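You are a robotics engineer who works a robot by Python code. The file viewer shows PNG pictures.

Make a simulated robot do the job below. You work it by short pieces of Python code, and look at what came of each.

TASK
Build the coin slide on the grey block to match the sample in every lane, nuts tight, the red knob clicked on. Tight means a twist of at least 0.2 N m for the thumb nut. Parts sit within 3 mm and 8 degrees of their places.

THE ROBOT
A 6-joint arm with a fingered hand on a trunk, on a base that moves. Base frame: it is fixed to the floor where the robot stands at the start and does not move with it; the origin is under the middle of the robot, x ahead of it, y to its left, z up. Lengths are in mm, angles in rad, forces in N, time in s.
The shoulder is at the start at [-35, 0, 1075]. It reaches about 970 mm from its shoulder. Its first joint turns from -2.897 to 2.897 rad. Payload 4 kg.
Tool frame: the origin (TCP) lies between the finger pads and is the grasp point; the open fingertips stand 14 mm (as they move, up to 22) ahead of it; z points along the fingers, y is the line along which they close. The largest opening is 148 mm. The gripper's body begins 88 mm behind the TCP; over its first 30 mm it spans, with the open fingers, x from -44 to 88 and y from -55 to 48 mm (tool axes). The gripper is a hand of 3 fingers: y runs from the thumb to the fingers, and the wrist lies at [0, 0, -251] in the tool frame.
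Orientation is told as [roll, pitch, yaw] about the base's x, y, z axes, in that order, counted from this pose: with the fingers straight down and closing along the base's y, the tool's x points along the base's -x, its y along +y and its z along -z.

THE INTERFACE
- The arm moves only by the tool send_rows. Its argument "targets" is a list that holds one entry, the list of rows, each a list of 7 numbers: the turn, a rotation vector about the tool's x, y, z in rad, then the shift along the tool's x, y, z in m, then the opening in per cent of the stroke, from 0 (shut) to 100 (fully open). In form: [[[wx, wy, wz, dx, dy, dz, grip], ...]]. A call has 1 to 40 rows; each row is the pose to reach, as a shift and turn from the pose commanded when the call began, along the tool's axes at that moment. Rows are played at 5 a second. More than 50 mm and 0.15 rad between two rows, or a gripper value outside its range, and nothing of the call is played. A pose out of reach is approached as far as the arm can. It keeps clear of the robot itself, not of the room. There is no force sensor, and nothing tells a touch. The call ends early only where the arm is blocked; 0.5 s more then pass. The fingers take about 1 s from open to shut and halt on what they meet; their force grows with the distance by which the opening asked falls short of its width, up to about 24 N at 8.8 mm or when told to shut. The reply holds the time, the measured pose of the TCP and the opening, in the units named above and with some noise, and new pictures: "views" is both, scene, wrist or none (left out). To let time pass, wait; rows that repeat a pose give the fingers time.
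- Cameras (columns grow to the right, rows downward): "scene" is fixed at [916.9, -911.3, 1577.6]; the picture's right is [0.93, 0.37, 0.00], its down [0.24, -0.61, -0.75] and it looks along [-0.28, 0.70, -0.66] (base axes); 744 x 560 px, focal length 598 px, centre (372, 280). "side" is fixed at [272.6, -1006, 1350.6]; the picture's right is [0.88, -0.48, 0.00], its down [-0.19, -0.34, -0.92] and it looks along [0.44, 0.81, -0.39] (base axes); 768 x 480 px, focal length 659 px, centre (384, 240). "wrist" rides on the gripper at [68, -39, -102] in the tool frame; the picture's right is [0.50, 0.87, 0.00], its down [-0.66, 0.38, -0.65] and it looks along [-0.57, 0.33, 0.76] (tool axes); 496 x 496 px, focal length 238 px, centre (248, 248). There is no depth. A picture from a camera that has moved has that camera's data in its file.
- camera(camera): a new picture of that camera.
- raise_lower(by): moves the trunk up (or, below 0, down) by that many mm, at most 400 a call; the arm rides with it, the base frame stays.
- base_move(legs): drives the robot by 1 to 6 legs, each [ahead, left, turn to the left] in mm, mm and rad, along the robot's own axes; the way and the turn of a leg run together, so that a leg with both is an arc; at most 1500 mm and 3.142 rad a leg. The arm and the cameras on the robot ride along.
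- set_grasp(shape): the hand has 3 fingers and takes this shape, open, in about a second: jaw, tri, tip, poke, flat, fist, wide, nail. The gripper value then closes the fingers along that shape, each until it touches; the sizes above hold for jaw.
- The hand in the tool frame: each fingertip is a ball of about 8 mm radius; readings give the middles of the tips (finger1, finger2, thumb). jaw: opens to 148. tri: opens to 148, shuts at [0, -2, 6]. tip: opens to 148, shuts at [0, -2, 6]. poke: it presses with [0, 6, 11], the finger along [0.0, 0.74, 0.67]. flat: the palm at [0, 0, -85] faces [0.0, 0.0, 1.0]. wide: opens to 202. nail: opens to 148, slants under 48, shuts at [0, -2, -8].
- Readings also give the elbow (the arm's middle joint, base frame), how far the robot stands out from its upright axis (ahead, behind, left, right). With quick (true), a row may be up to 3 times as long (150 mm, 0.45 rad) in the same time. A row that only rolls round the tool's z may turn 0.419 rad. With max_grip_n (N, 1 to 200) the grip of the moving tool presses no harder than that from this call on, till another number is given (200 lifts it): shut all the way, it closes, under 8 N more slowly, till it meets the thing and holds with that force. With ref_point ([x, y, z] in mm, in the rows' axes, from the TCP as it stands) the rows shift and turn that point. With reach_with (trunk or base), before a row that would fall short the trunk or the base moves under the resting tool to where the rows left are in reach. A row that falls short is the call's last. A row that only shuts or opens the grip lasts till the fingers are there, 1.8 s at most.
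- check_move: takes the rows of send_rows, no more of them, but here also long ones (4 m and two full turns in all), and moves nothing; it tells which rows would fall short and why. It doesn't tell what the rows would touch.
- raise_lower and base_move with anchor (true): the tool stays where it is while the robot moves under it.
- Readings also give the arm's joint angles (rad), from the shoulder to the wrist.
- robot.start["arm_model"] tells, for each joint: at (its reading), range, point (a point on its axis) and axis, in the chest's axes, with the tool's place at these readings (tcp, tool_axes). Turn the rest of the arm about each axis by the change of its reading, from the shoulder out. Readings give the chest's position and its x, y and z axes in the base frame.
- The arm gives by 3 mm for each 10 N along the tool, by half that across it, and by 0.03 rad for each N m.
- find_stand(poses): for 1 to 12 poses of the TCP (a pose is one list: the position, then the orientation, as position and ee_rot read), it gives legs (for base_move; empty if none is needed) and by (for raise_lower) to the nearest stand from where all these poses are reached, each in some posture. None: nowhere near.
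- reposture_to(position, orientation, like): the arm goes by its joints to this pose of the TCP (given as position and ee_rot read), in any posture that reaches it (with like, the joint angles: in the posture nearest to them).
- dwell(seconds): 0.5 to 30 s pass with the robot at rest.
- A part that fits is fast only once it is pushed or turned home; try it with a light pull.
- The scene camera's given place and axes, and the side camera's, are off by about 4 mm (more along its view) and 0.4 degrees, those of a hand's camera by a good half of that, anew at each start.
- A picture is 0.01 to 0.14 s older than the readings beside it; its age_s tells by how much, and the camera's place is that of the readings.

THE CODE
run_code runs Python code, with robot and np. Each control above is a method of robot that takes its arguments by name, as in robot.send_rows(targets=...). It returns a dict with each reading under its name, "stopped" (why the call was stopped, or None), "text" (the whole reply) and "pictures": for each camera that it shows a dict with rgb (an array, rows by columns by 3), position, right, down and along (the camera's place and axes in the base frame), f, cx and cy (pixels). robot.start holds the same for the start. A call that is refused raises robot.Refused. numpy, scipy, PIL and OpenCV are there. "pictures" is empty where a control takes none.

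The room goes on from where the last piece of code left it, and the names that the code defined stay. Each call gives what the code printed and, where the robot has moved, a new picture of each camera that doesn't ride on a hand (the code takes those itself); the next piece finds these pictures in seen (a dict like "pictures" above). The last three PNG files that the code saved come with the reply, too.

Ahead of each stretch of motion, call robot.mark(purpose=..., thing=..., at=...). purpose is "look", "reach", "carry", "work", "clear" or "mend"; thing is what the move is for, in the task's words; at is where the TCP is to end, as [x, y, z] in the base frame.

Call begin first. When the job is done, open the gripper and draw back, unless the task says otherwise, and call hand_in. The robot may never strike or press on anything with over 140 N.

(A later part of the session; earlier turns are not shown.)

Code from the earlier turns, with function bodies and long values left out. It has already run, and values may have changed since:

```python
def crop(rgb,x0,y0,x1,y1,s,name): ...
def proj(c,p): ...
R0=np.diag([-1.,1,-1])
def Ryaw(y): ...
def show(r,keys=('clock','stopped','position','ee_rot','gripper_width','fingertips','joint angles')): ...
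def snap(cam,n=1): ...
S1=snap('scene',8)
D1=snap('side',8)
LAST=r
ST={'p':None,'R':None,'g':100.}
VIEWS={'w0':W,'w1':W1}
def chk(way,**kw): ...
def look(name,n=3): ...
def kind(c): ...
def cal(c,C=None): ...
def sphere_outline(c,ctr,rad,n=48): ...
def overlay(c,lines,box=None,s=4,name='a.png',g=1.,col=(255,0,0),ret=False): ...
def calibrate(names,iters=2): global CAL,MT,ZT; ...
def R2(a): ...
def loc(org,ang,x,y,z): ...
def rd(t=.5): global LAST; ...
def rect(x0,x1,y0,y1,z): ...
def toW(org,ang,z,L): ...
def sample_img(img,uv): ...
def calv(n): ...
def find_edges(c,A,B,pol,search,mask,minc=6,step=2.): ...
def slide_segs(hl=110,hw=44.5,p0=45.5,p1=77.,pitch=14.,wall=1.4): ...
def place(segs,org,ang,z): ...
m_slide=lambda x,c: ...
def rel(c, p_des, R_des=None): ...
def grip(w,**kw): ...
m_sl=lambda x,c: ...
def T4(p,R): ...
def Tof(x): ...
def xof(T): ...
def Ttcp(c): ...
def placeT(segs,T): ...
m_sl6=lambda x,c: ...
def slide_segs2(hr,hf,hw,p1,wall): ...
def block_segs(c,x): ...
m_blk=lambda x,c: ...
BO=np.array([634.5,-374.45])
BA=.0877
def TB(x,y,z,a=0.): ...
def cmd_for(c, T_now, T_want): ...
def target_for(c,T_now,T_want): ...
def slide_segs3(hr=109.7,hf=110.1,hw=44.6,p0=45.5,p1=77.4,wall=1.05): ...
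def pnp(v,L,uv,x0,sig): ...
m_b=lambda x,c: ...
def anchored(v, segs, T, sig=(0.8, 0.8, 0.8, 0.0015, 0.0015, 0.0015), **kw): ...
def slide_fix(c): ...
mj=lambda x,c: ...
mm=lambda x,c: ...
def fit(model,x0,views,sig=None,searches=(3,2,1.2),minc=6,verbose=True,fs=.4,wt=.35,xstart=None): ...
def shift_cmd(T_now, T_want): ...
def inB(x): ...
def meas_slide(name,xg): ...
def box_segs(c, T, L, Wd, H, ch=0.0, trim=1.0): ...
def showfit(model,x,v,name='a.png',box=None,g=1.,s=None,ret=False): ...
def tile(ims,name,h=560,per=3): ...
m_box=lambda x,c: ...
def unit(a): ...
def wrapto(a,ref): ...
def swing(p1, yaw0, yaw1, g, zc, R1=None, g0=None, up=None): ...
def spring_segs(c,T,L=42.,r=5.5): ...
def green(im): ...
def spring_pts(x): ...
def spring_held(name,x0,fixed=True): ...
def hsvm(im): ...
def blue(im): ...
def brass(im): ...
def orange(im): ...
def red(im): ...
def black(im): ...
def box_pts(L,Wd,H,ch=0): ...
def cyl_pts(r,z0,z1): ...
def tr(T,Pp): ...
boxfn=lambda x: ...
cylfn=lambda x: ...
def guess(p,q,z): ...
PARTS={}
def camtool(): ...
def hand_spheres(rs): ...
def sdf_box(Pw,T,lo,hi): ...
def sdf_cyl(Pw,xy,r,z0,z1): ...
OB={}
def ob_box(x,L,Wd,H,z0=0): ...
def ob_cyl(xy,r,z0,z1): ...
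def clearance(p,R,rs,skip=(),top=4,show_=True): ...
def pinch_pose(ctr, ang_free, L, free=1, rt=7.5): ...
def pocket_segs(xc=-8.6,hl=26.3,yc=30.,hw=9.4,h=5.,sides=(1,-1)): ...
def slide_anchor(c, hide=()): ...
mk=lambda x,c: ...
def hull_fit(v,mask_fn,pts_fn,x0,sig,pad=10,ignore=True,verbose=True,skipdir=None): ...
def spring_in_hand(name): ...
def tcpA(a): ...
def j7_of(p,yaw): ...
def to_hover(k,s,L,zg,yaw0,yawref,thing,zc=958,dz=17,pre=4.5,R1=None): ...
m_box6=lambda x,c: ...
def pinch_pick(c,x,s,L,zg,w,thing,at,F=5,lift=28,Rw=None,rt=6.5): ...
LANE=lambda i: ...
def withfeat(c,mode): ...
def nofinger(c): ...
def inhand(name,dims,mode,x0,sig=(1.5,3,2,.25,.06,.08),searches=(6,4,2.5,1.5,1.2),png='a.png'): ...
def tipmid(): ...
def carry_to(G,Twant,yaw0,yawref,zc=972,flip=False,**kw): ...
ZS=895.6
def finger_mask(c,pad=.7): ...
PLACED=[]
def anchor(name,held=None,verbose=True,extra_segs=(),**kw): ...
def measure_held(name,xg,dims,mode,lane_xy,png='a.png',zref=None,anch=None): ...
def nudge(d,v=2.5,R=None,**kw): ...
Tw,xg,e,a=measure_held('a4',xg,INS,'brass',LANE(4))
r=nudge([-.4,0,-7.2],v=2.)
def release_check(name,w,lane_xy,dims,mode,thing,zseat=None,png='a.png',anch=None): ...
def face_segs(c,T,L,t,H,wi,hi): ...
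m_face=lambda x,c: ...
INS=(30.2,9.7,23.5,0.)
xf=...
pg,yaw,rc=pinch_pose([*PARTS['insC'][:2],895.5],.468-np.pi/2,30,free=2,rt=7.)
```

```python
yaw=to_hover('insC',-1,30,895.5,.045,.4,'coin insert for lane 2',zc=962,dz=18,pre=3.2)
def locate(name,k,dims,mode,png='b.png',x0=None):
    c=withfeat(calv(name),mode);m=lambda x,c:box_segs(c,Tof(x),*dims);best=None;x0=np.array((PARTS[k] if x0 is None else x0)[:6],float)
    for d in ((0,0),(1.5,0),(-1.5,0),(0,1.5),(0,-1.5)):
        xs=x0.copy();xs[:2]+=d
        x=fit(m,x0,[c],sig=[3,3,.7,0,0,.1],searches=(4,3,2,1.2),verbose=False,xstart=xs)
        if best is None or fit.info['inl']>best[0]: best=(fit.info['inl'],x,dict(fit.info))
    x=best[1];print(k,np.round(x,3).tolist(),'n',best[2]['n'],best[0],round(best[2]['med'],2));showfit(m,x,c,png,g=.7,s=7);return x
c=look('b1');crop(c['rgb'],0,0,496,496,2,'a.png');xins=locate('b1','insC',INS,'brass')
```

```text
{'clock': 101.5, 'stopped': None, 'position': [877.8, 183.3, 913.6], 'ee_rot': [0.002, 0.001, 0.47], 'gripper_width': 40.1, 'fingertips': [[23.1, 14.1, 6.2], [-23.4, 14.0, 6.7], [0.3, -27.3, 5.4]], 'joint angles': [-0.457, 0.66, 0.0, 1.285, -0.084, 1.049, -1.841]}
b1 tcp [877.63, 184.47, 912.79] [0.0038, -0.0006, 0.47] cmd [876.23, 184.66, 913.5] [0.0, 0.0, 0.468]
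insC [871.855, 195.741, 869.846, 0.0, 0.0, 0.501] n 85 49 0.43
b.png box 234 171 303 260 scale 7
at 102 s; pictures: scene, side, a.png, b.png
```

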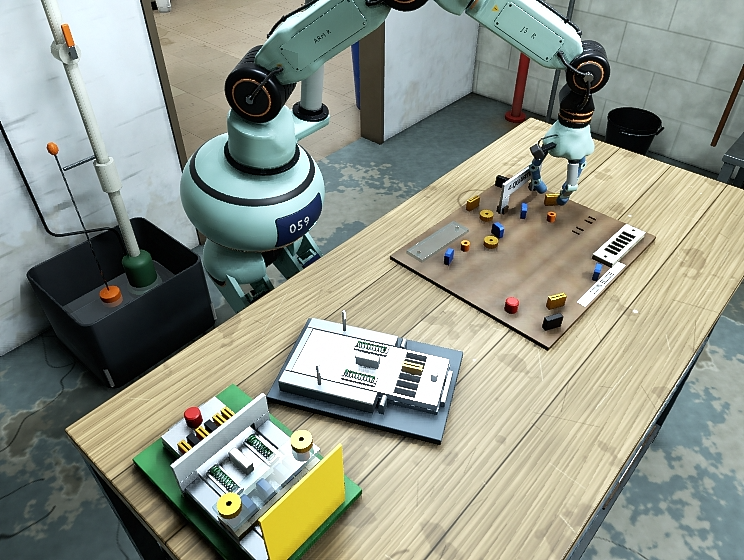

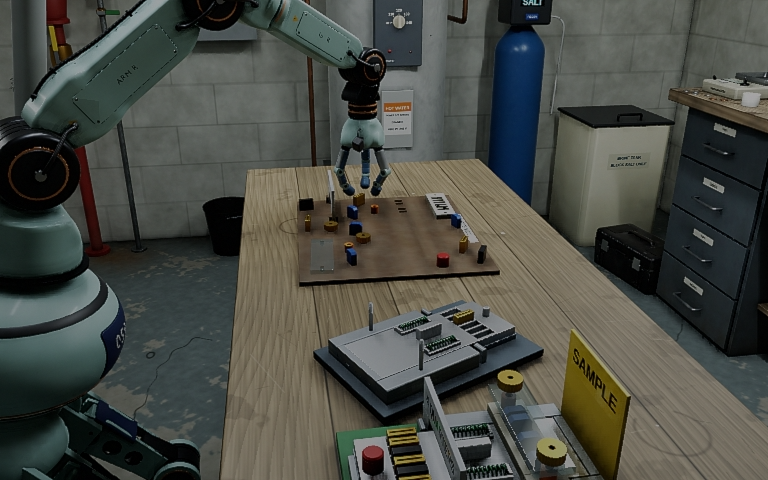

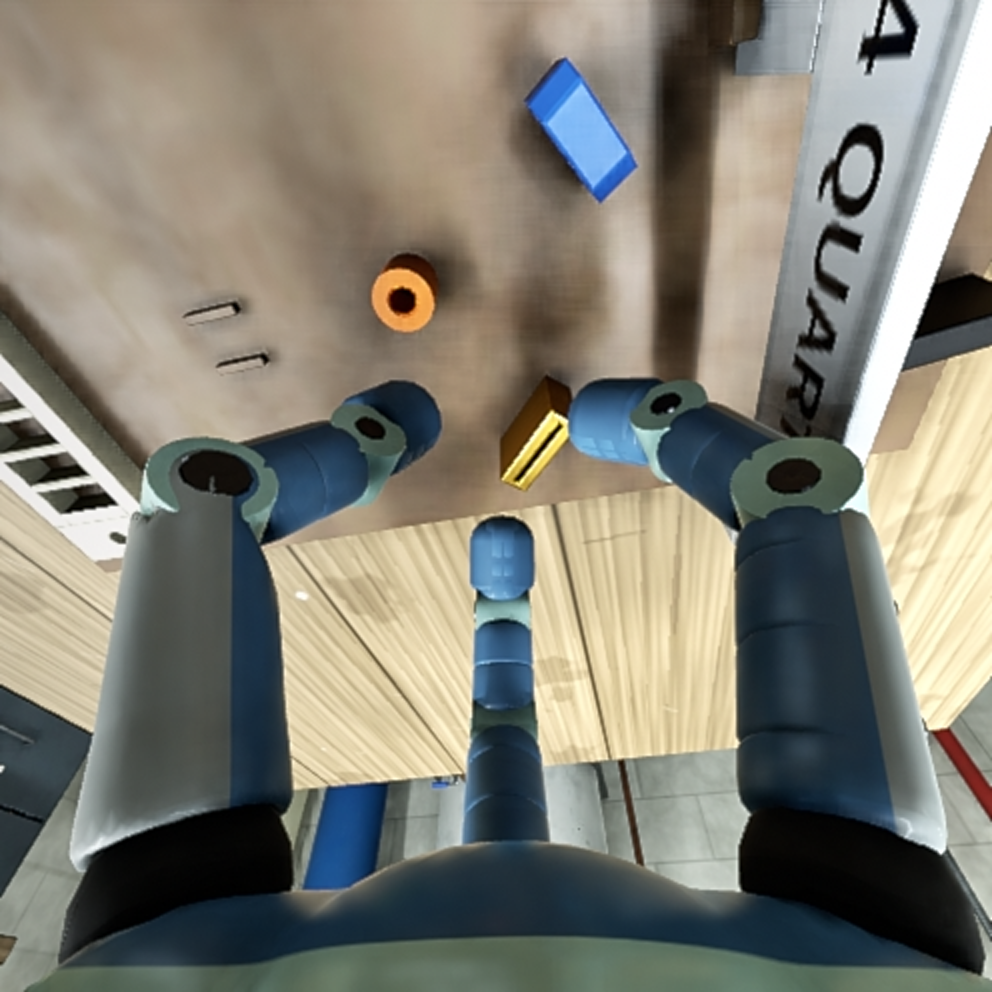

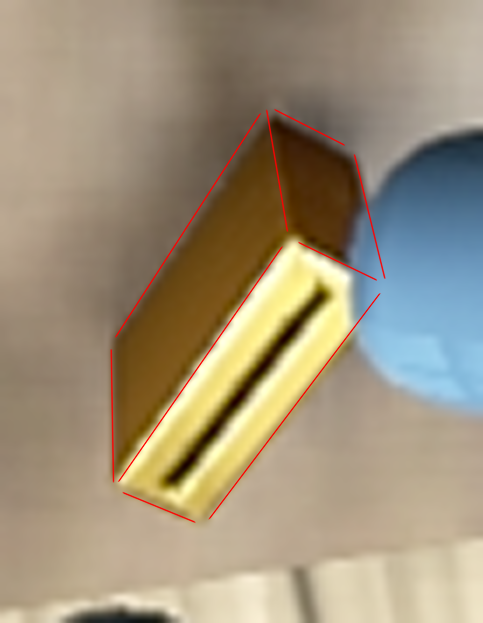

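```python
INS=(30.1,9.45,23.,0.)
xins[5]=.48
pinch_pick(c,xins,-1,30,896,27,'coin insert for lane 2',loc(BO,BA,LANE(2)[0],LANE(2)[1]-9,911))
c=look('b2');G,xg=inhand('b2',INS,'brass',[tipmid(),8.5,-23,0,0,0],sig=(.35,3,2,.25,.06,.08));del OB['insC']
```

```text
{'position': [876.7, 185.4, 896.0], 'fingertips': [[23.1, 14.1, 6.2], [-23.4, 14.0, 6.7], [0.3, -27.3, 5.4]]}
{'gripper_width': 30.4, 'fingertips': [[21.9, 8.9, 5.4], [-20.6, 9.7, 4.6], [-0.4, -17.9, 3.9]]}
{'clock': 105.1, 'stopped': None, 'position': [877.2, 184.9, 923.6], 'ee_rot': [-0.007, -0.001, 0.478], 'gripper_width': 30.0, 'fingertips': [[21.9, 8.9, 5.4], [-20.6, 9.7, 4.6], [0.1, -16.9, 4.2]], 'joint angles': [-0.464, 0.642, 0.0, 1.285, -0.094, 1.063, -1.84]}
b2 tcp [875.89, 184.13, 925.1] [-0.0059, -0.0004, 0.4756] cmd [876.19, 184.93, 924.71] [-0.0038, 0.0006, 0.478]
in hand [-0.723, 7.96, -23.139, 0.054, -0.035, -0.017] [0.335, 0.289, 0.713, 0.011, 0.029, 0.012] 84 71 0.21
a.png box 227 182 301 276 scale 11.702
at 105 s; pictures: scene, side, a.png
```

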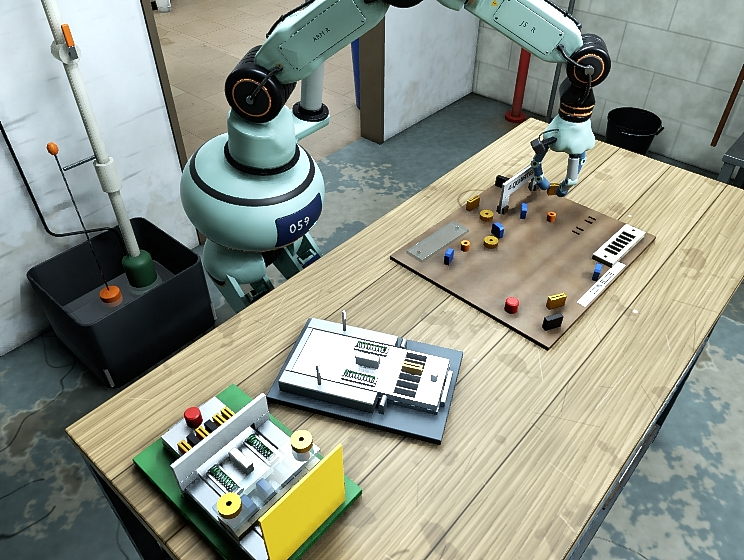

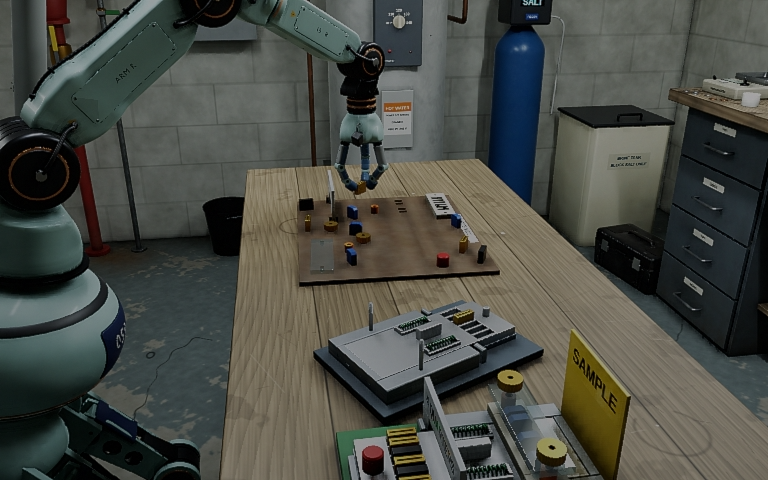

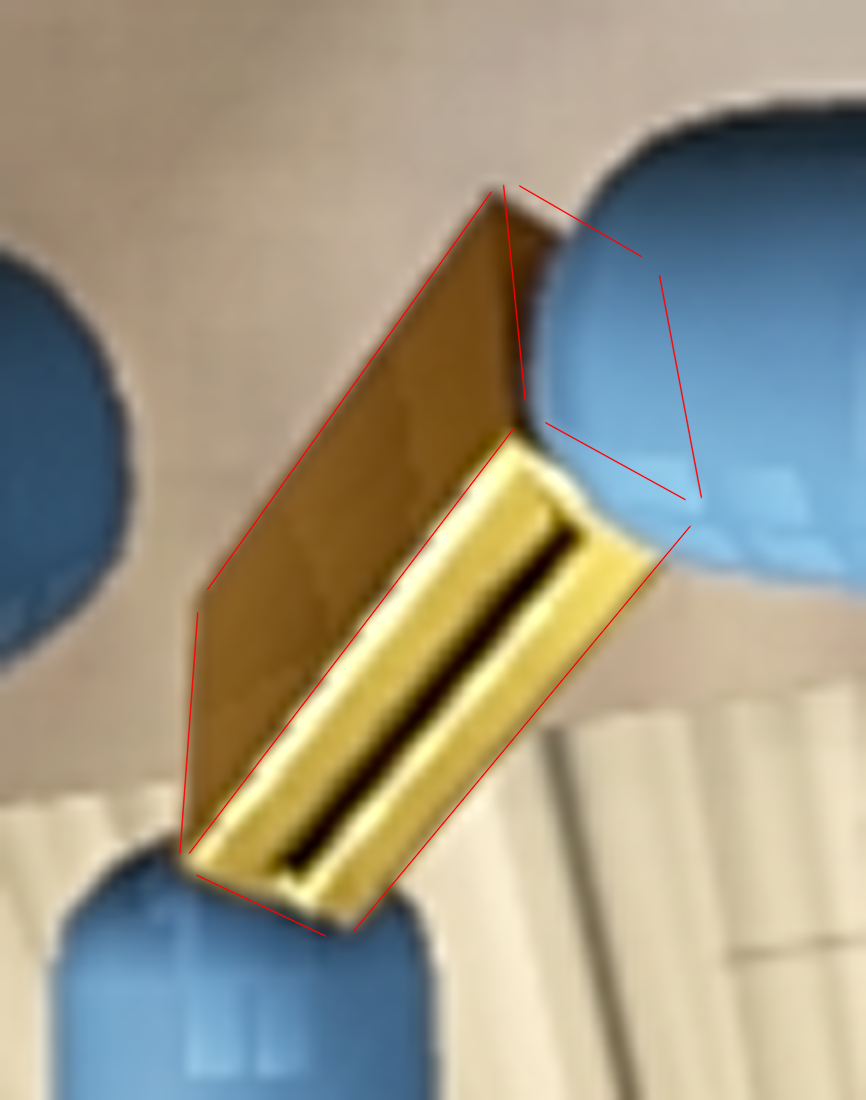

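```python
SLOT=[12.4,1.15]
def part_segs(c,T,dims,mode,slot=None):
    S_=box_segs(c,T,*dims)
    if mode=='brass':
        a,b=SLOT if slot is None else slot;H=dims[2]-.3
        S_+=placeT([((-a+1,s*b,H),(a-1,s*b,H),0) for s in (-1,1)]+[((s*a,-b*.9,H),(s*a,b*.9,H),0) for s in (-1,1)]*3,T) if kind(c)=='wrist' else []
    return S_
for v in ('a2','a3','a4'):
    cc=withfeat(nofinger(calv(v)),'brass');Tt=Ttcp(cc['raw'])@T4([0,0,0],R0)
    fit(lambda x,c:part_segs(c,Tt@Tof(x),(*x[8:11],0),'brass',x[6:8]),[.3,8.3,-21.4,.04,.01,.04,12.4,1.15,30.1,9.45,23],[cc],sig=[.3,2,2,.1,.05,.05,1,.5,.2,.5,.5],searches=(2,1.5,1.2))
```

```text
fit [0.351, 8.046, -21.414, 0.02, 0.011, 0.042, 12.58, 1.14, 30.068, 9.436, 22.846] sd [0.285, 0.308, 0.669, 0.011, 0.019, 0.01, 0.378, 0.119, 0.193, 0.219, 0.438] n 133 med px 0.09
fit [0.325, 8.286, -20.927, 0.052, 0.006, 0.037, 12.257, 0.447, 30.091, 9.669, 22.968] sd [0.29, 0.322, 0.715, 0.011, 0.019, 0.01, 0.372, 0.123, 0.196, 0.221, 0.458] n 133 med px 0.14
fit [0.311, 8.344, -20.957, 0.054, 0.001, 0.037, 12.082, 0.447, 30.102, 9.736, 22.971] sd [0.288, 0.339, 0.715, 0.012, 0.017, 0.009, 0.471, 0.122, 0.195, 0.225, 0.457] n 123 med px 0.14
at 105 s; pictures: none, as the robot has not moved
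```

```python
def part_segs(c,T,dims,mode):
    S_=box_segs(c,T,*dims)
    if mode=='brass' and kind(c)=='wrist': S_+=placeT([((s*12.4,-.9,dims[2]-.2),(s*12.4,.9,dims[2]-.2),0) for s in (-1,1)]*4,T)
    return S_
def inhand(name,dims,mode,x0,sig=(1.5,3,2,.25,.06,.08),searches=(6,4,2.5,1.5,1.2),png='a.png'):
    c=withfeat(nofinger(calv(name)),mode);Tt=Ttcp(c['raw'])@T4([0,0,0],R0)
    m=lambda x,c:part_segs(c,Tt@Tof(x),dims,mode)
    best=None
    for dr,dx in ((0,0),(-.12,0),(.12,0),(0,1),(0,-1)):
        xs=np.array(x0,float);xs[3]+=dr;xs[1]+=dr*(dims[2]-5);xs[0]+=dx
        x=fit(m,x0,[c],sig=sig,searches=searches,verbose=False,xstart=xs)
        if best is None or fit.info['inl']>best[0]: best=(fit.info['inl'],x,dict(fit.info))
    x=best[1];print('in hand',np.round(x,3).tolist(),np.round(best[2]['sd'],3).tolist(),best[2]['n'],best[0],round(best[2]['med'],2))
    if png: showfit(m,x,c,png,g=.8,s=8)
    return T4([0,0,0],R0)@Tof(x),x
def fixed_view(cam,Ttool,tips,near,n=3):
    c=calv(snap(cam,n));Hs=hand_spheres(np.hypot(tips[:,0],tips[:,1]));Pw=tr(Ttool,Hs[:,:3]);d=np.linalg.norm(Pw-c['position'],axis=1)
    c['occl']=[sphere_outline(c,p,r+1,16) for p,r,dd in zip(Pw,Hs[:,3],d) if dd<np.linalg.norm(near-c['position'])+6]
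    return c
def measure_held(name,xg,dims,mode,lane_xy,png='a.png',zref=None,anch=None,full=False):
    c=VIEWS[name];G,x=inhand(name,dims,mode,[xg[0]*.5+tipmid()*.5,*xg[1:6]],sig=(.5,1.5,.9,.1,.03,.05),searches=(3,2,1.5,1.2),png=None)
    a=(anch or anchor)(name,held=tr(Ttcp(c)@G,box_pts(dims[0]+2,dims[1]+2,dims[2]+1)-[0,0,.5]))
    Tw=tcpA(a)@G;Tp=TB(*lane_xy,ZS if zref is None else zref);e=xof(np.linalg.inv(Tp)@Tw);print('offset from the pocket (wrist)',np.round(e,3).tolist())
    ctr=tr(Tw,[[0,0,dims[2]*.6]])[0];fx=[withfeat(fixed_view(k,tcpA(a),c['tips'],ctr),mode) for k in ('side','scene')]
    e2=fit(lambda x,c:part_segs(c,Tp@Tof(x),dims,mode),e,[withfeat(nofinger(a),mode)]+fx,sig=[1,1,1,.03,.02,.02],searches=(1.5,1.2),verbose=False);print('with fixed cameras',np.round(e2,3).tolist())
    if png:
        L=[[A,B] for A,B,p in a['segs']+part_segs(a,Tw,dims,mode) if p is not None];u,v=proj(a,Tw[:3,3])
        ims=[overlay(a,L,box=(u-55,v-45,u+45,v+55),s=7,ret=True,g=.6)]
        for k in fx:
            u,v=proj(k,Tw[:3,3]);ims.append(overlay(k,[[A,B] for A,B,p in box_segs(k,Tw,*dims) if p is not None],box=(u-25,v-30,u+25,v+20),s=14,ret=True,g=.7))
        if full: ims.append(overlay(a,L,box=(0,0,496,400),s=2,ret=True,g=.8))
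        tile(ims,png,h=640 if full else 490,per=2 if full else 3)
    return Tw,x,e,a
G,xg=inhand('b2',INS,'brass',[0,8.5,-23,0,0,0],sig=(.5,3,2,.25,.03,.08),png='b.png')
yaw=carry_to(G,TB(*LANE(2),ZS+2),.48,0.,zc=950)
c=look('b3');Tw,xg,e,a=measure_held('b3',xg,INS,'brass',LANE(2))
```

```text
in hand [-0.139, 8.152, -23.679, 0.052, -0.012, -0.004] [0.457, 0.298, 0.679, 0.011, 0.015, 0.013] 94 74 0.25
b.png box 227 183 300 277 scale 8
to [ 758.2 -391.3  921.7] [-0.052, 0.012, 0.091]
{'clock': 110.0, 'stopped': None, 'position': [757.0, -391.2, 921.9], 'ee_rot': [-0.051, 0.016, 0.092], 'gripper_width': 30.0, 'fingertips': [[21.9, 8.9, 5.4], [-20.6, 9.7, 4.6], [0.1, -16.9, 4.2]], 'joint angles': [0.487, 0.88, 0.0, 0.836, 0.037, 1.248, -2.452]}
b3 tcp [758.86, -391.59, 920.64] [-0.0512, 0.0131, 0.0939] cmd [758.16, -391.3, 921.66] [-0.0515, 0.0123, 0.0911]
in hand [-0.343, 8.333, -23.248, 0.065, -0.009, -0.014] [0.42, 0.278, 0.587, 0.01, 0.015, 0.012] 89 68 0.18
fit [1.069, 0.19, -1.959, 0.003, 0.001, 0.0] sd [0.304, 0.174, 0.168, 0.001, 0.001, 0.001] n 402 med px 0.33
offset from the pocket (wrist) [-0.591, -0.621, 3.26, 0.01, 0.003, -0.008]
with fixed cameras [-0.471, -0.591, 3.223, 0.011, 0.001, -0.008]
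at 110 s; pictures: scene, side, b.png, a.png
```

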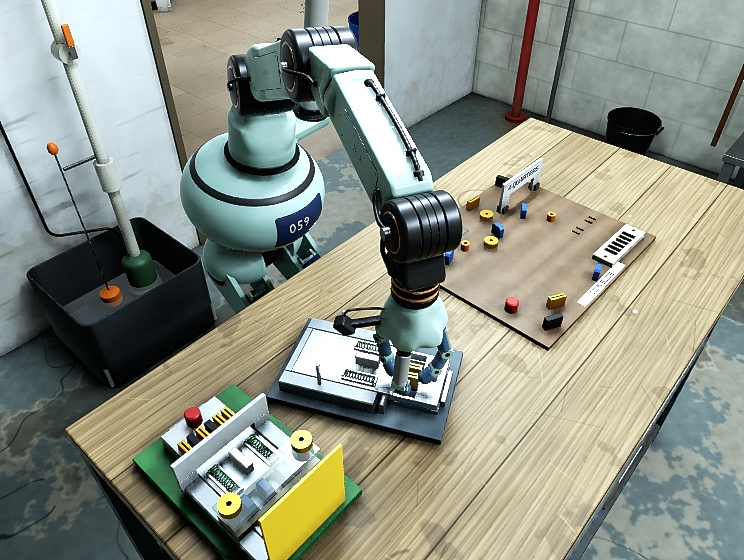

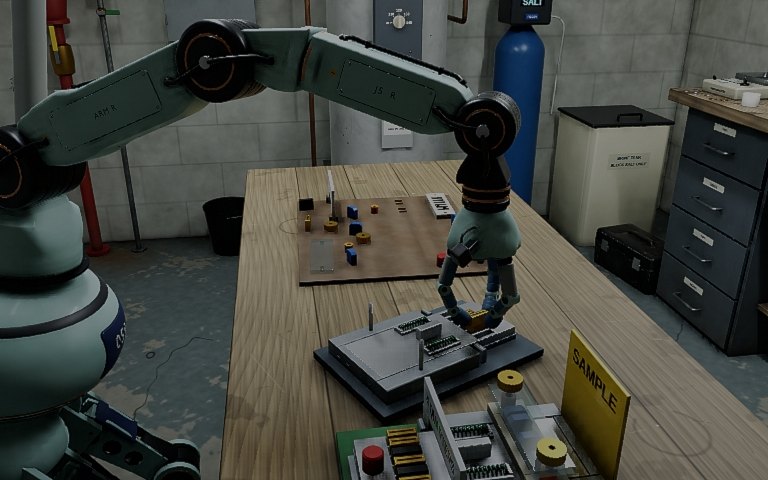

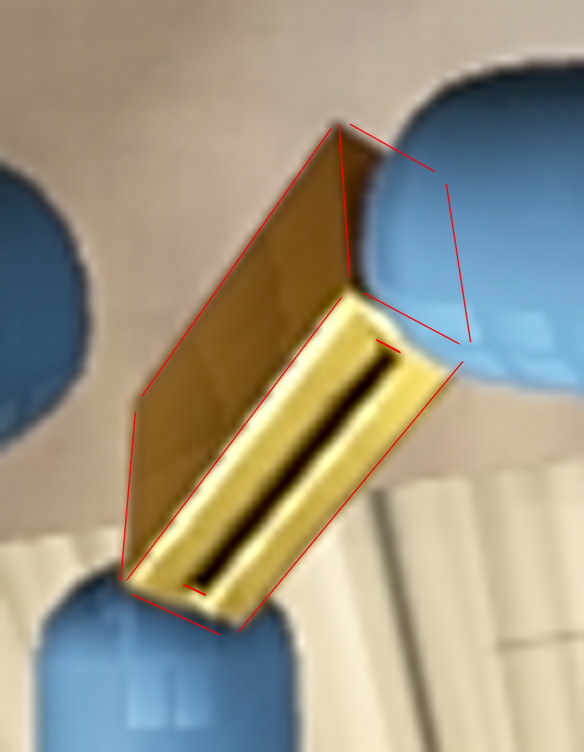

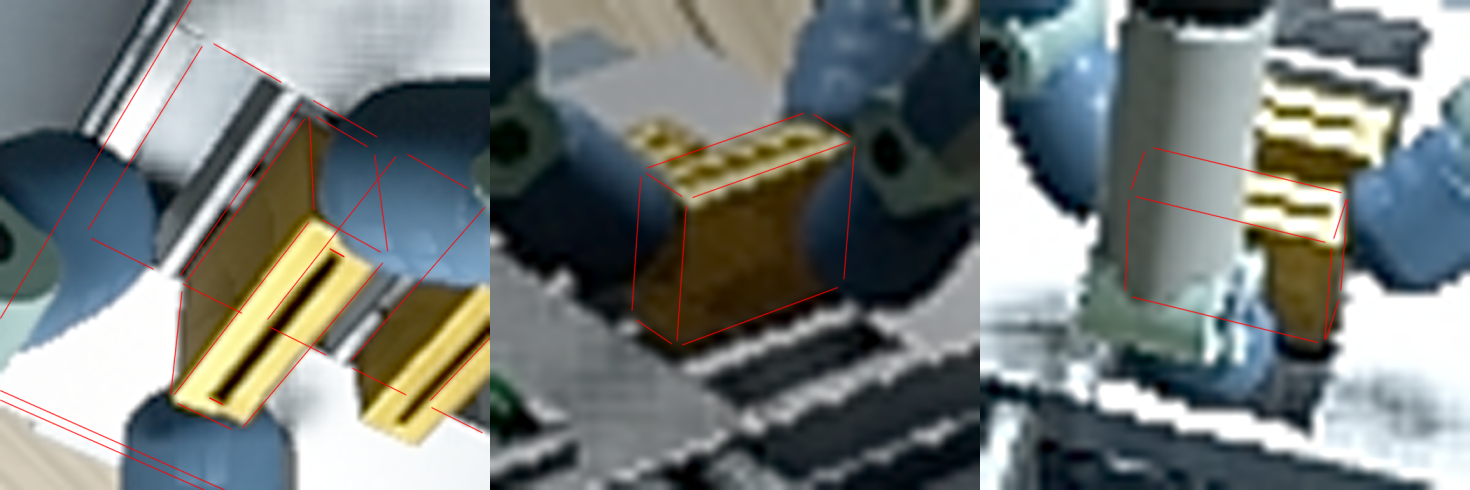

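```python
def line_up_and_insert(tag,xg,e,dims,mode,lane_xy,depth,tol=(.65,.55),tries=2,zref=None,anch=None,gain=.8):
    for i in range(tries):
        if e[2]<1.9 and abs(e[0])<tol[0] and abs(e[1])<tol[1]: break
        r=nudge([-gain*e[0],-gain*e[1],min(1.1-e[2],0)],v=1.5);look(tag+'_%d'%i)
        Tw,xg,e,a=measure_held(tag+'_%d'%i,xg,dims,mode,lane_xy,zref=zref,anch=anch)
    if not (abs(e[0])<tol[0] and abs(e[1])<tol[1]): print('not lined up');return xg,e,False
    r=nudge([-.5*e[0],-.5*e[1],-depth-e[2]],v=2.);show(r,('position','fingertips'));look(tag+'_in')
    Tw,xg2,e,a=measure_held(tag+'_in',xg,dims,mode,lane_xy,zref=zref,anch=anch)
    return xg2,e,True
xg,e,ok=line_up_and_insert('b4',xg,e,INS,'brass',LANE(2),7.5)
```

```text
b4_0 tcp [758.01, -390.25, 920.49] [-0.0499, 0.0115, 0.0938] cmd [758.59, -390.77, 919.5] [-0.0515, 0.0123, 0.0911]
in hand [-0.575, 8.305, -23.165, 0.066, -0.008, -0.015] [0.4, 0.279, 0.573, 0.011, 0.014, 0.011] 90 74 0.18
fit [-0.167, 1.189, -0.891, 0.004, 0.001, 0.001] sd [0.306, 0.175, 0.175, 0.001, 0.001, 0.001] n 408 med px 0.35
offset from the pocket (wrist) [-0.352, -0.499, 2.083, 0.012, 0.003, -0.009]
with fixed cameras [-0.202, -0.434, 1.765, 0.01, 0.004, -0.011]
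b4_1 tcp [758.78, -391.47, 918.82] [-0.0508, 0.0136, 0.0921] cmd [758.83, -390.35, 918.52] [-0.0515, 0.0123, 0.0911]
in hand [-0.658, 8.235, -22.976, 0.069, -0.008, -0.016] [0.407, 0.386, 0.579, 0.016, 0.015, 0.012] 77 64 0.2
fit [0.63, 0.192, -1.209, 0.003, 0.001, -0.0] sd [0.292, 0.173, 0.171, 0.001, 0.001, 0.001] n 401 med px 0.33
offset from the pocket (wrist) [-0.519, -0.595, 0.988, 0.015, 0.004, -0.011]
with fixed cameras [-0.177, -0.514, 0.541, 0.011, 0.001, -0.012]
not lined up
at 111 s; pictures: scene, side, a.png
```

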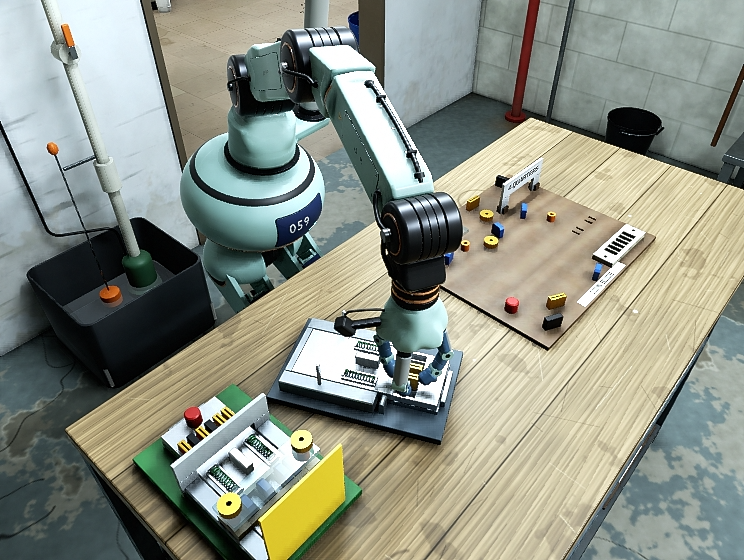

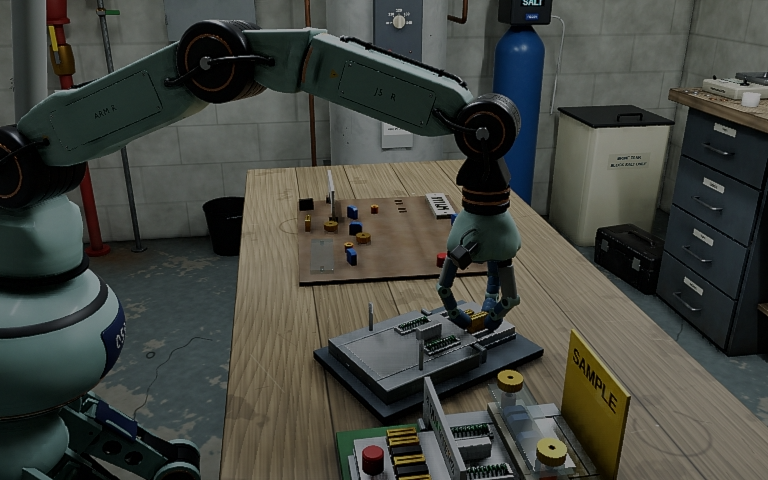

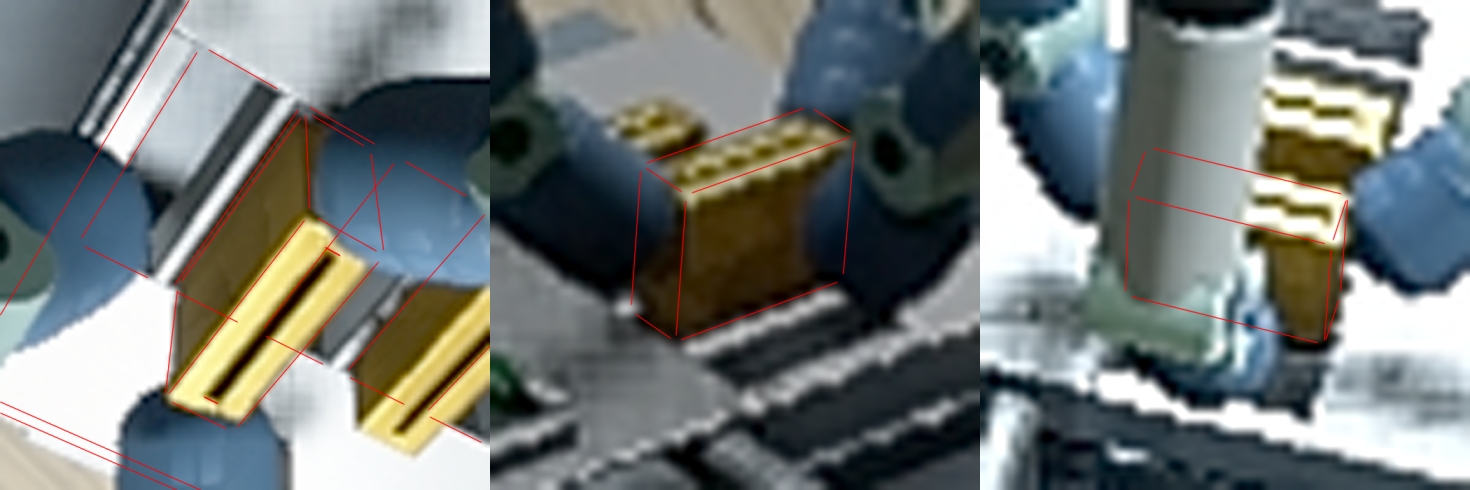

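```python
r=nudge([.1,.3,-3],v=1.5,views='none');r=nudge([0,0,-5.3],v=2.);show(r,('position','fingertips'));look('b5')
Tw,xg2,e,a=measure_held('b5',xg,INS,'brass',LANE(2))
```

```text
{'position': [759.4, -392.0, 911.6], 'fingertips': [[21.9, 8.9, 5.4], [-20.4, 9.5, 5.5], [0.1, -16.9, 4.2]]}
b5 tcp [757.84, -391.81, 911.05] [-0.0524, 0.0139, 0.0925] cmd [758.91, -390.04, 910.22] [-0.0515, 0.0123, 0.0911]
in hand [-0.834, 8.984, -22.864, 0.107, -0.011, -0.016] [0.415, 0.284, 0.61, 0.01, 0.015, 0.012] 93 68 0.21
fit [-0.503, -0.411, -0.903, 0.003, 0.001, -0.0] sd [0.283, 0.155, 0.153, 0.001, 0.001, 0.001] n 392 med px 0.28
offset from the pocket (wrist) [-0.434, 0.385, -6.994, 0.052, 0.0, -0.011]
with fixed cameras [-0.519, 0.383, -6.98, 0.052, 0.003, -0.01]
at 113 s; pictures: scene, side, a.png
```

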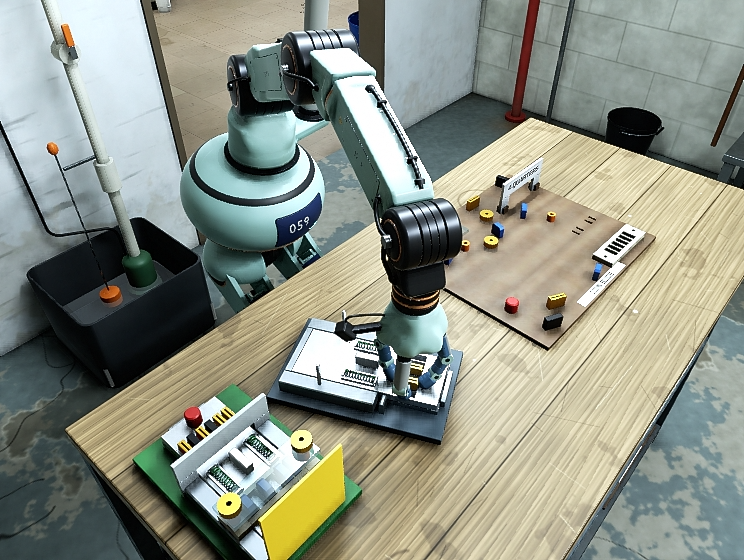

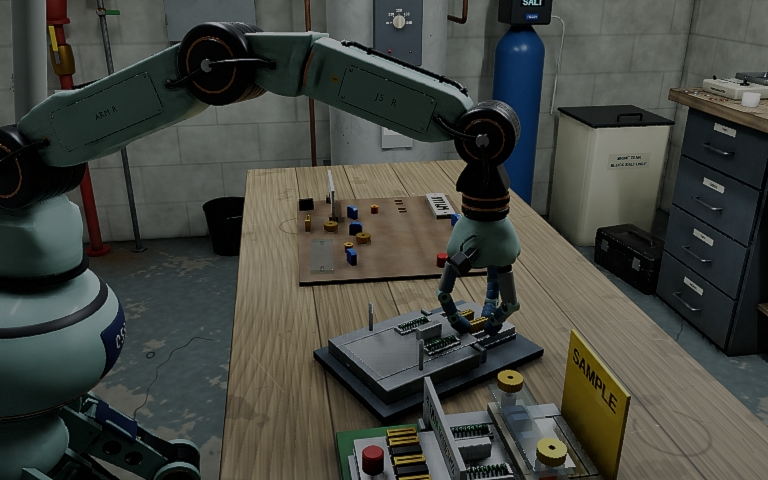

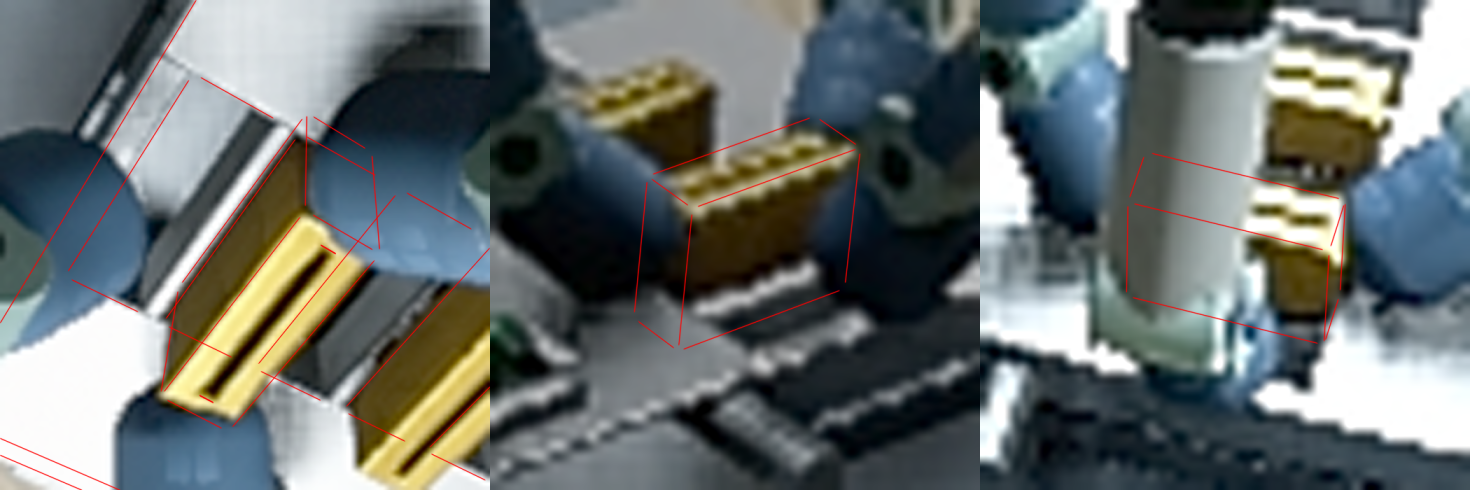

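```python
x=release_check('b6',38,LANE(2),INS,'brass','coin insert in lane 2')
PLACED.append((TB(*LANE(2),ZS-12),INS));OB['L2']=ob_box(xof(PLACED[-1][0]),30,10,23)
pg,yw,rc=pinch_pose([*PARTS['insD'][:2],896],PARTS['insD'][5]-np.pi/2,30,free=2,rt=7.);yw=wrapto(yw,0)
chk(swing(pg,.09,yw,25,950))
```

```text
{'position': [759.4, -392.3, 911.8], 'gripper_width': 37.5, 'fingertips': [[23.1, 13.8, 6.4], [-22.9, 12.8, 4.8], [0.1, -26.8, 5.6]]}
b6 tcp [757.9, -392.04, 911.33] [-0.0523, 0.0127, 0.0918] cmd [758.91, -390.04, 910.22] [-0.0515, 0.0123, 0.0911]
seat offset [0.09, -0.14, 1.6, 0.0, 0.01, -0.0]
15 every row is in reach
fingertips at the last pose, as now bent (base frame): [[910.0, -127.0, 890.0], [946.0, -98.0, 891.0], [954.0, -143.0, 890.0]]
at 114 s; pictures: scene, side, a.png
```

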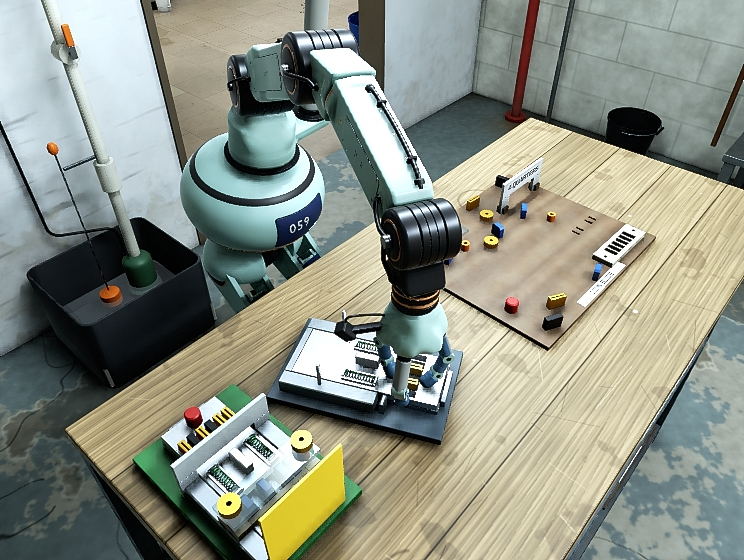

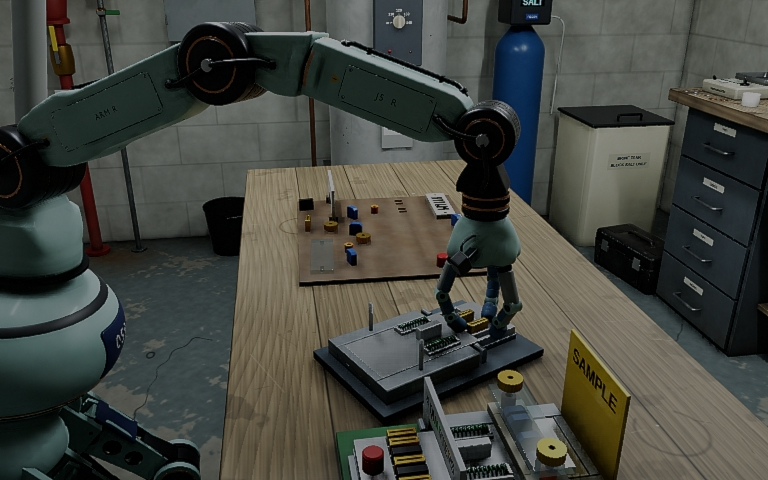

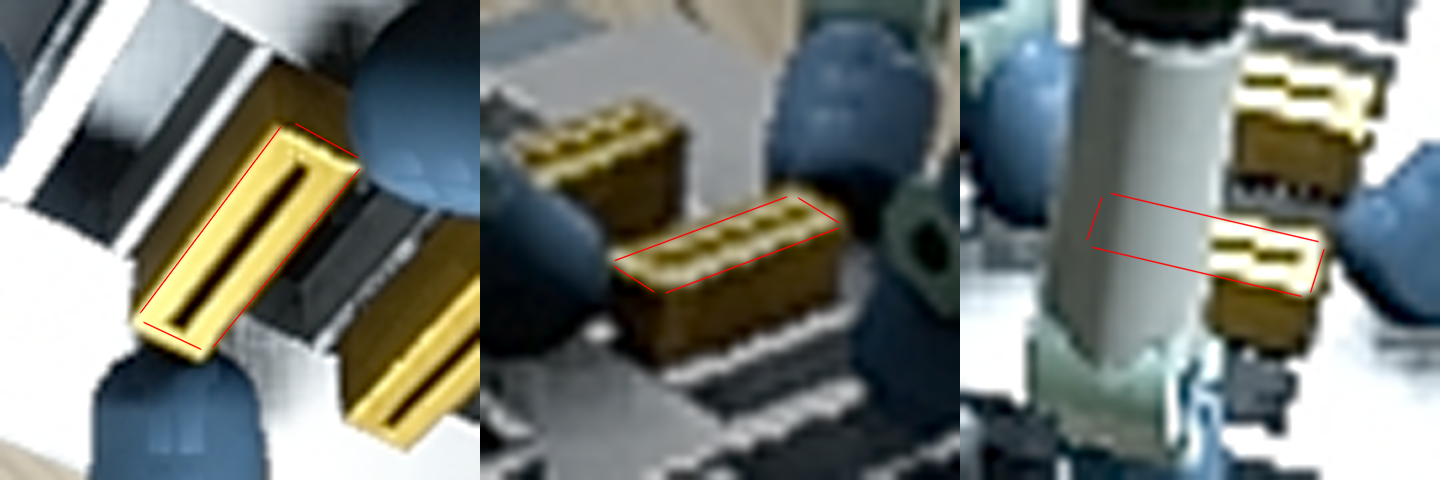

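```python
yaw=to_hover('insD',-1,30,896,.09,.6,'coin insert for lane 1',zc=945,dz=17,pre=3.5)
c=look('c1');crop(c['rgb'],0,0,496,496,2,'a.png');xins=locate('c1','insD',INS,'brass')
```

```text
{'clock': 117.5, 'stopped': None, 'position': [936.9, -123.2, 913.0], 'ee_rot': [-0.002, 0.003, 0.719], 'gripper_width': 40.0, 'fingertips': [[23.5, 14.3, 6.3], [-24.3, 13.6, 5.0], [-0.2, -28.0, 5.6]], 'joint angles': [0.017, 0.974, 0.0, 0.63, 0.0, 1.368, -2.602]}
c1 tcp [936.52, -122.07, 913.6] [-0.0019, 0.0003, 0.7176] cmd [936.43, -122.3, 913.0] [0.0, 0.0, 0.7161]
insD [928.212, -110.807, 869.815, 0.0, 0.0, 0.736] n 84 59 0.28
b.png box 235 173 304 261 scale 7
at 117 s; pictures: scene, side, a.png, b.png
```

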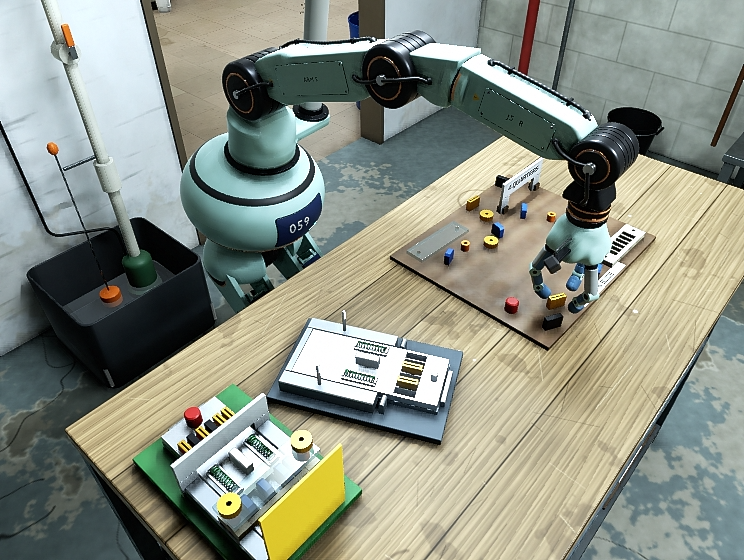

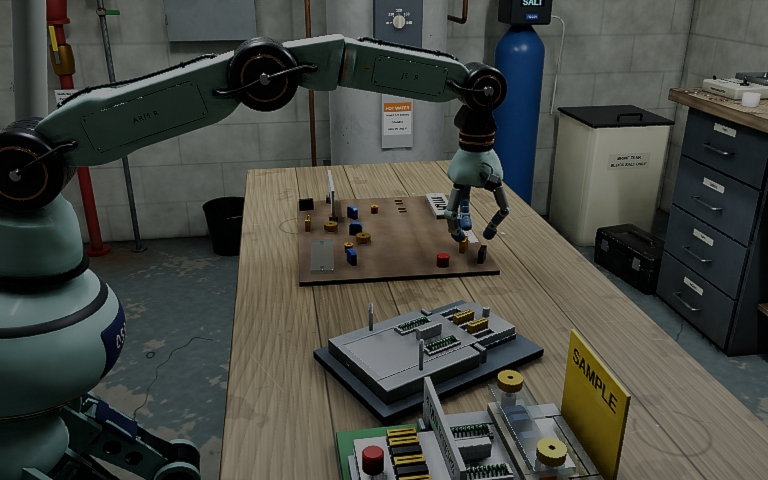

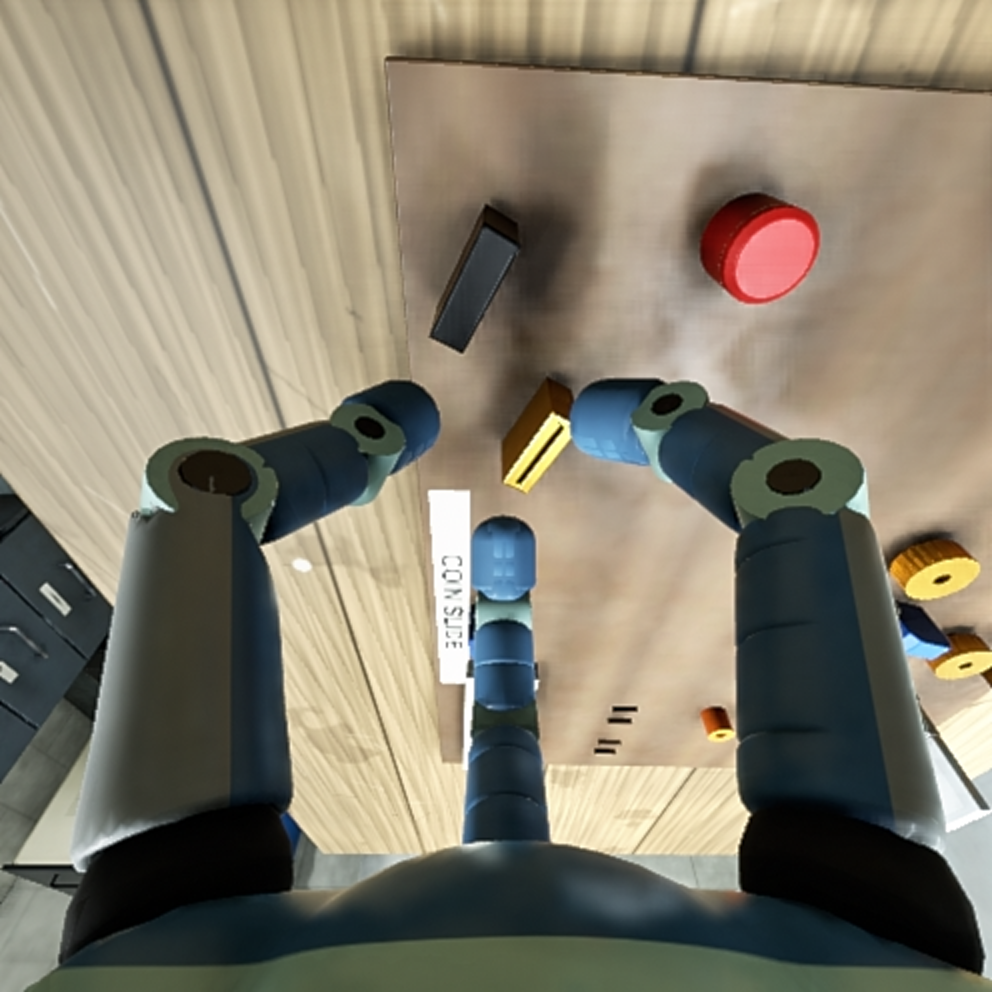

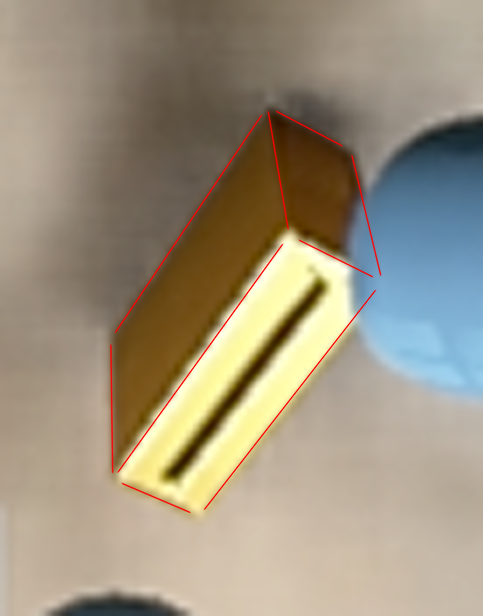

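```python
PARTS['blkA']=np.r_[locate('c1','blkA',INS,'black',png='c.png'),INS];OB['blkA']=ob_box(PARTS['blkA'],30,10,23)
pinch_pick(c,xins,-1,30,896,27,'coin insert for lane 1',loc(BO,BA,LANE(1)[0],LANE(1)[1]-9,911),lift=22);del OB['insD']
c=look('c2');G,xg=inhand('c2',INS,'brass',[0,8.5,-23,0,0,0],sig=(.5,3,2,.25,.03,.08),png='b.png')
if fit.info['n']>50 and 29<LAST['gripper_width']<33:
    yaw=carry_to(G,TB(LANE(1)[0]+.4,LANE(1)[1]+.5,ZS+1.5),.73,0.,zc=950)
    c=look('c3');Tw,xg,e,a=measure_held('c3',xg,INS,'brass',LANE(1))
```

```text
blkA [930.452, -163.418, 869.895, 0.0, 0.0, 0.735] n 121 71 0.46
c.png box 200 87 274 191 scale 7
{'position': [936.6, -120.9, 895.6], 'fingertips': [[23.5, 14.3, 6.3], [-24.3, 13.6, 5.0], [-0.2, -28.0, 5.6]]}
{'gripper_width': 31.0, 'fingertips': [[21.3, 10.0, 5.0], [-21.6, 10.3, 4.9], [0.3, -18.0, 4.1]]}
{'clock': 125.3, 'stopped': None, 'position': [937.4, -120.5, 917.0], 'ee_rot': [-0.002, 0.002, 0.734], 'gripper_width': 31.0, 'fingertips': [[21.3, 10.0, 5.0], [-21.6, 10.3, 4.9], [0.3, -18.0, 4.1]], 'joint angles': [0.016, 0.972, 0.0, 0.621, 0.0, 1.379, -2.615]}
c2 tcp [936.61, -121.07, 917.91] [-0.0011, 0.0022, 0.7325] cmd [936.45, -120.24, 917.4] [0.0019, -0.0003, 0.7343]
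in hand [0.045, 8.389, -23.229, 0.046, -0.001, 0.018] [0.45, 0.316, 0.671, 0.011, 0.016, 0.013] 94 75 0.2
b.png box 227 184 300 278 scale 8
to [ 759.2 -405.2  920.7] [-0.046, 0.0, 0.07]
{'clock': 128.8, 'stopped': None, 'position': [759.7, -406.2, 919.6], 'ee_rot': [-0.045, 0.005, 0.072], 'gripper_width': 31.0, 'fingertips': [[19.5, 10.2, 4.8], [-21.6, 10.3, 4.9], [0.3, -18.0, 4.1]], 'joint angles': [0.504, 0.937, 0.0, 0.723, 0.049, 1.302, -2.447]}
c3 tcp [759.41, -406.71, 919.59] [-0.0461, 0.0061, 0.0719] cmd [759.15, -405.16, 920.69] [-0.0462, 0.0005, 0.0695]
in hand [0.48, 8.437, -23.588, 0.039, -0.01, 0.013] [0.41, 0.263, 0.58, 0.01, 0.016, 0.012] 91 67 0.14
fit [-0.102, 0.454, -1.023, -0.001, 0.001, -0.001] sd [0.35, 0.152, 0.212, 0.001, 0.001, 0.001] n 391 med px 0.21
offset from the pocket (wrist) [0.919, -1.327, 1.144, -0.006, -0.004, -0.001]
with fixed cameras [0.92, -1.295, 1.067, -0.005, -0.005, -0.001]
at 129 s; pictures: scene, side, c.png, b.png, a.png
```

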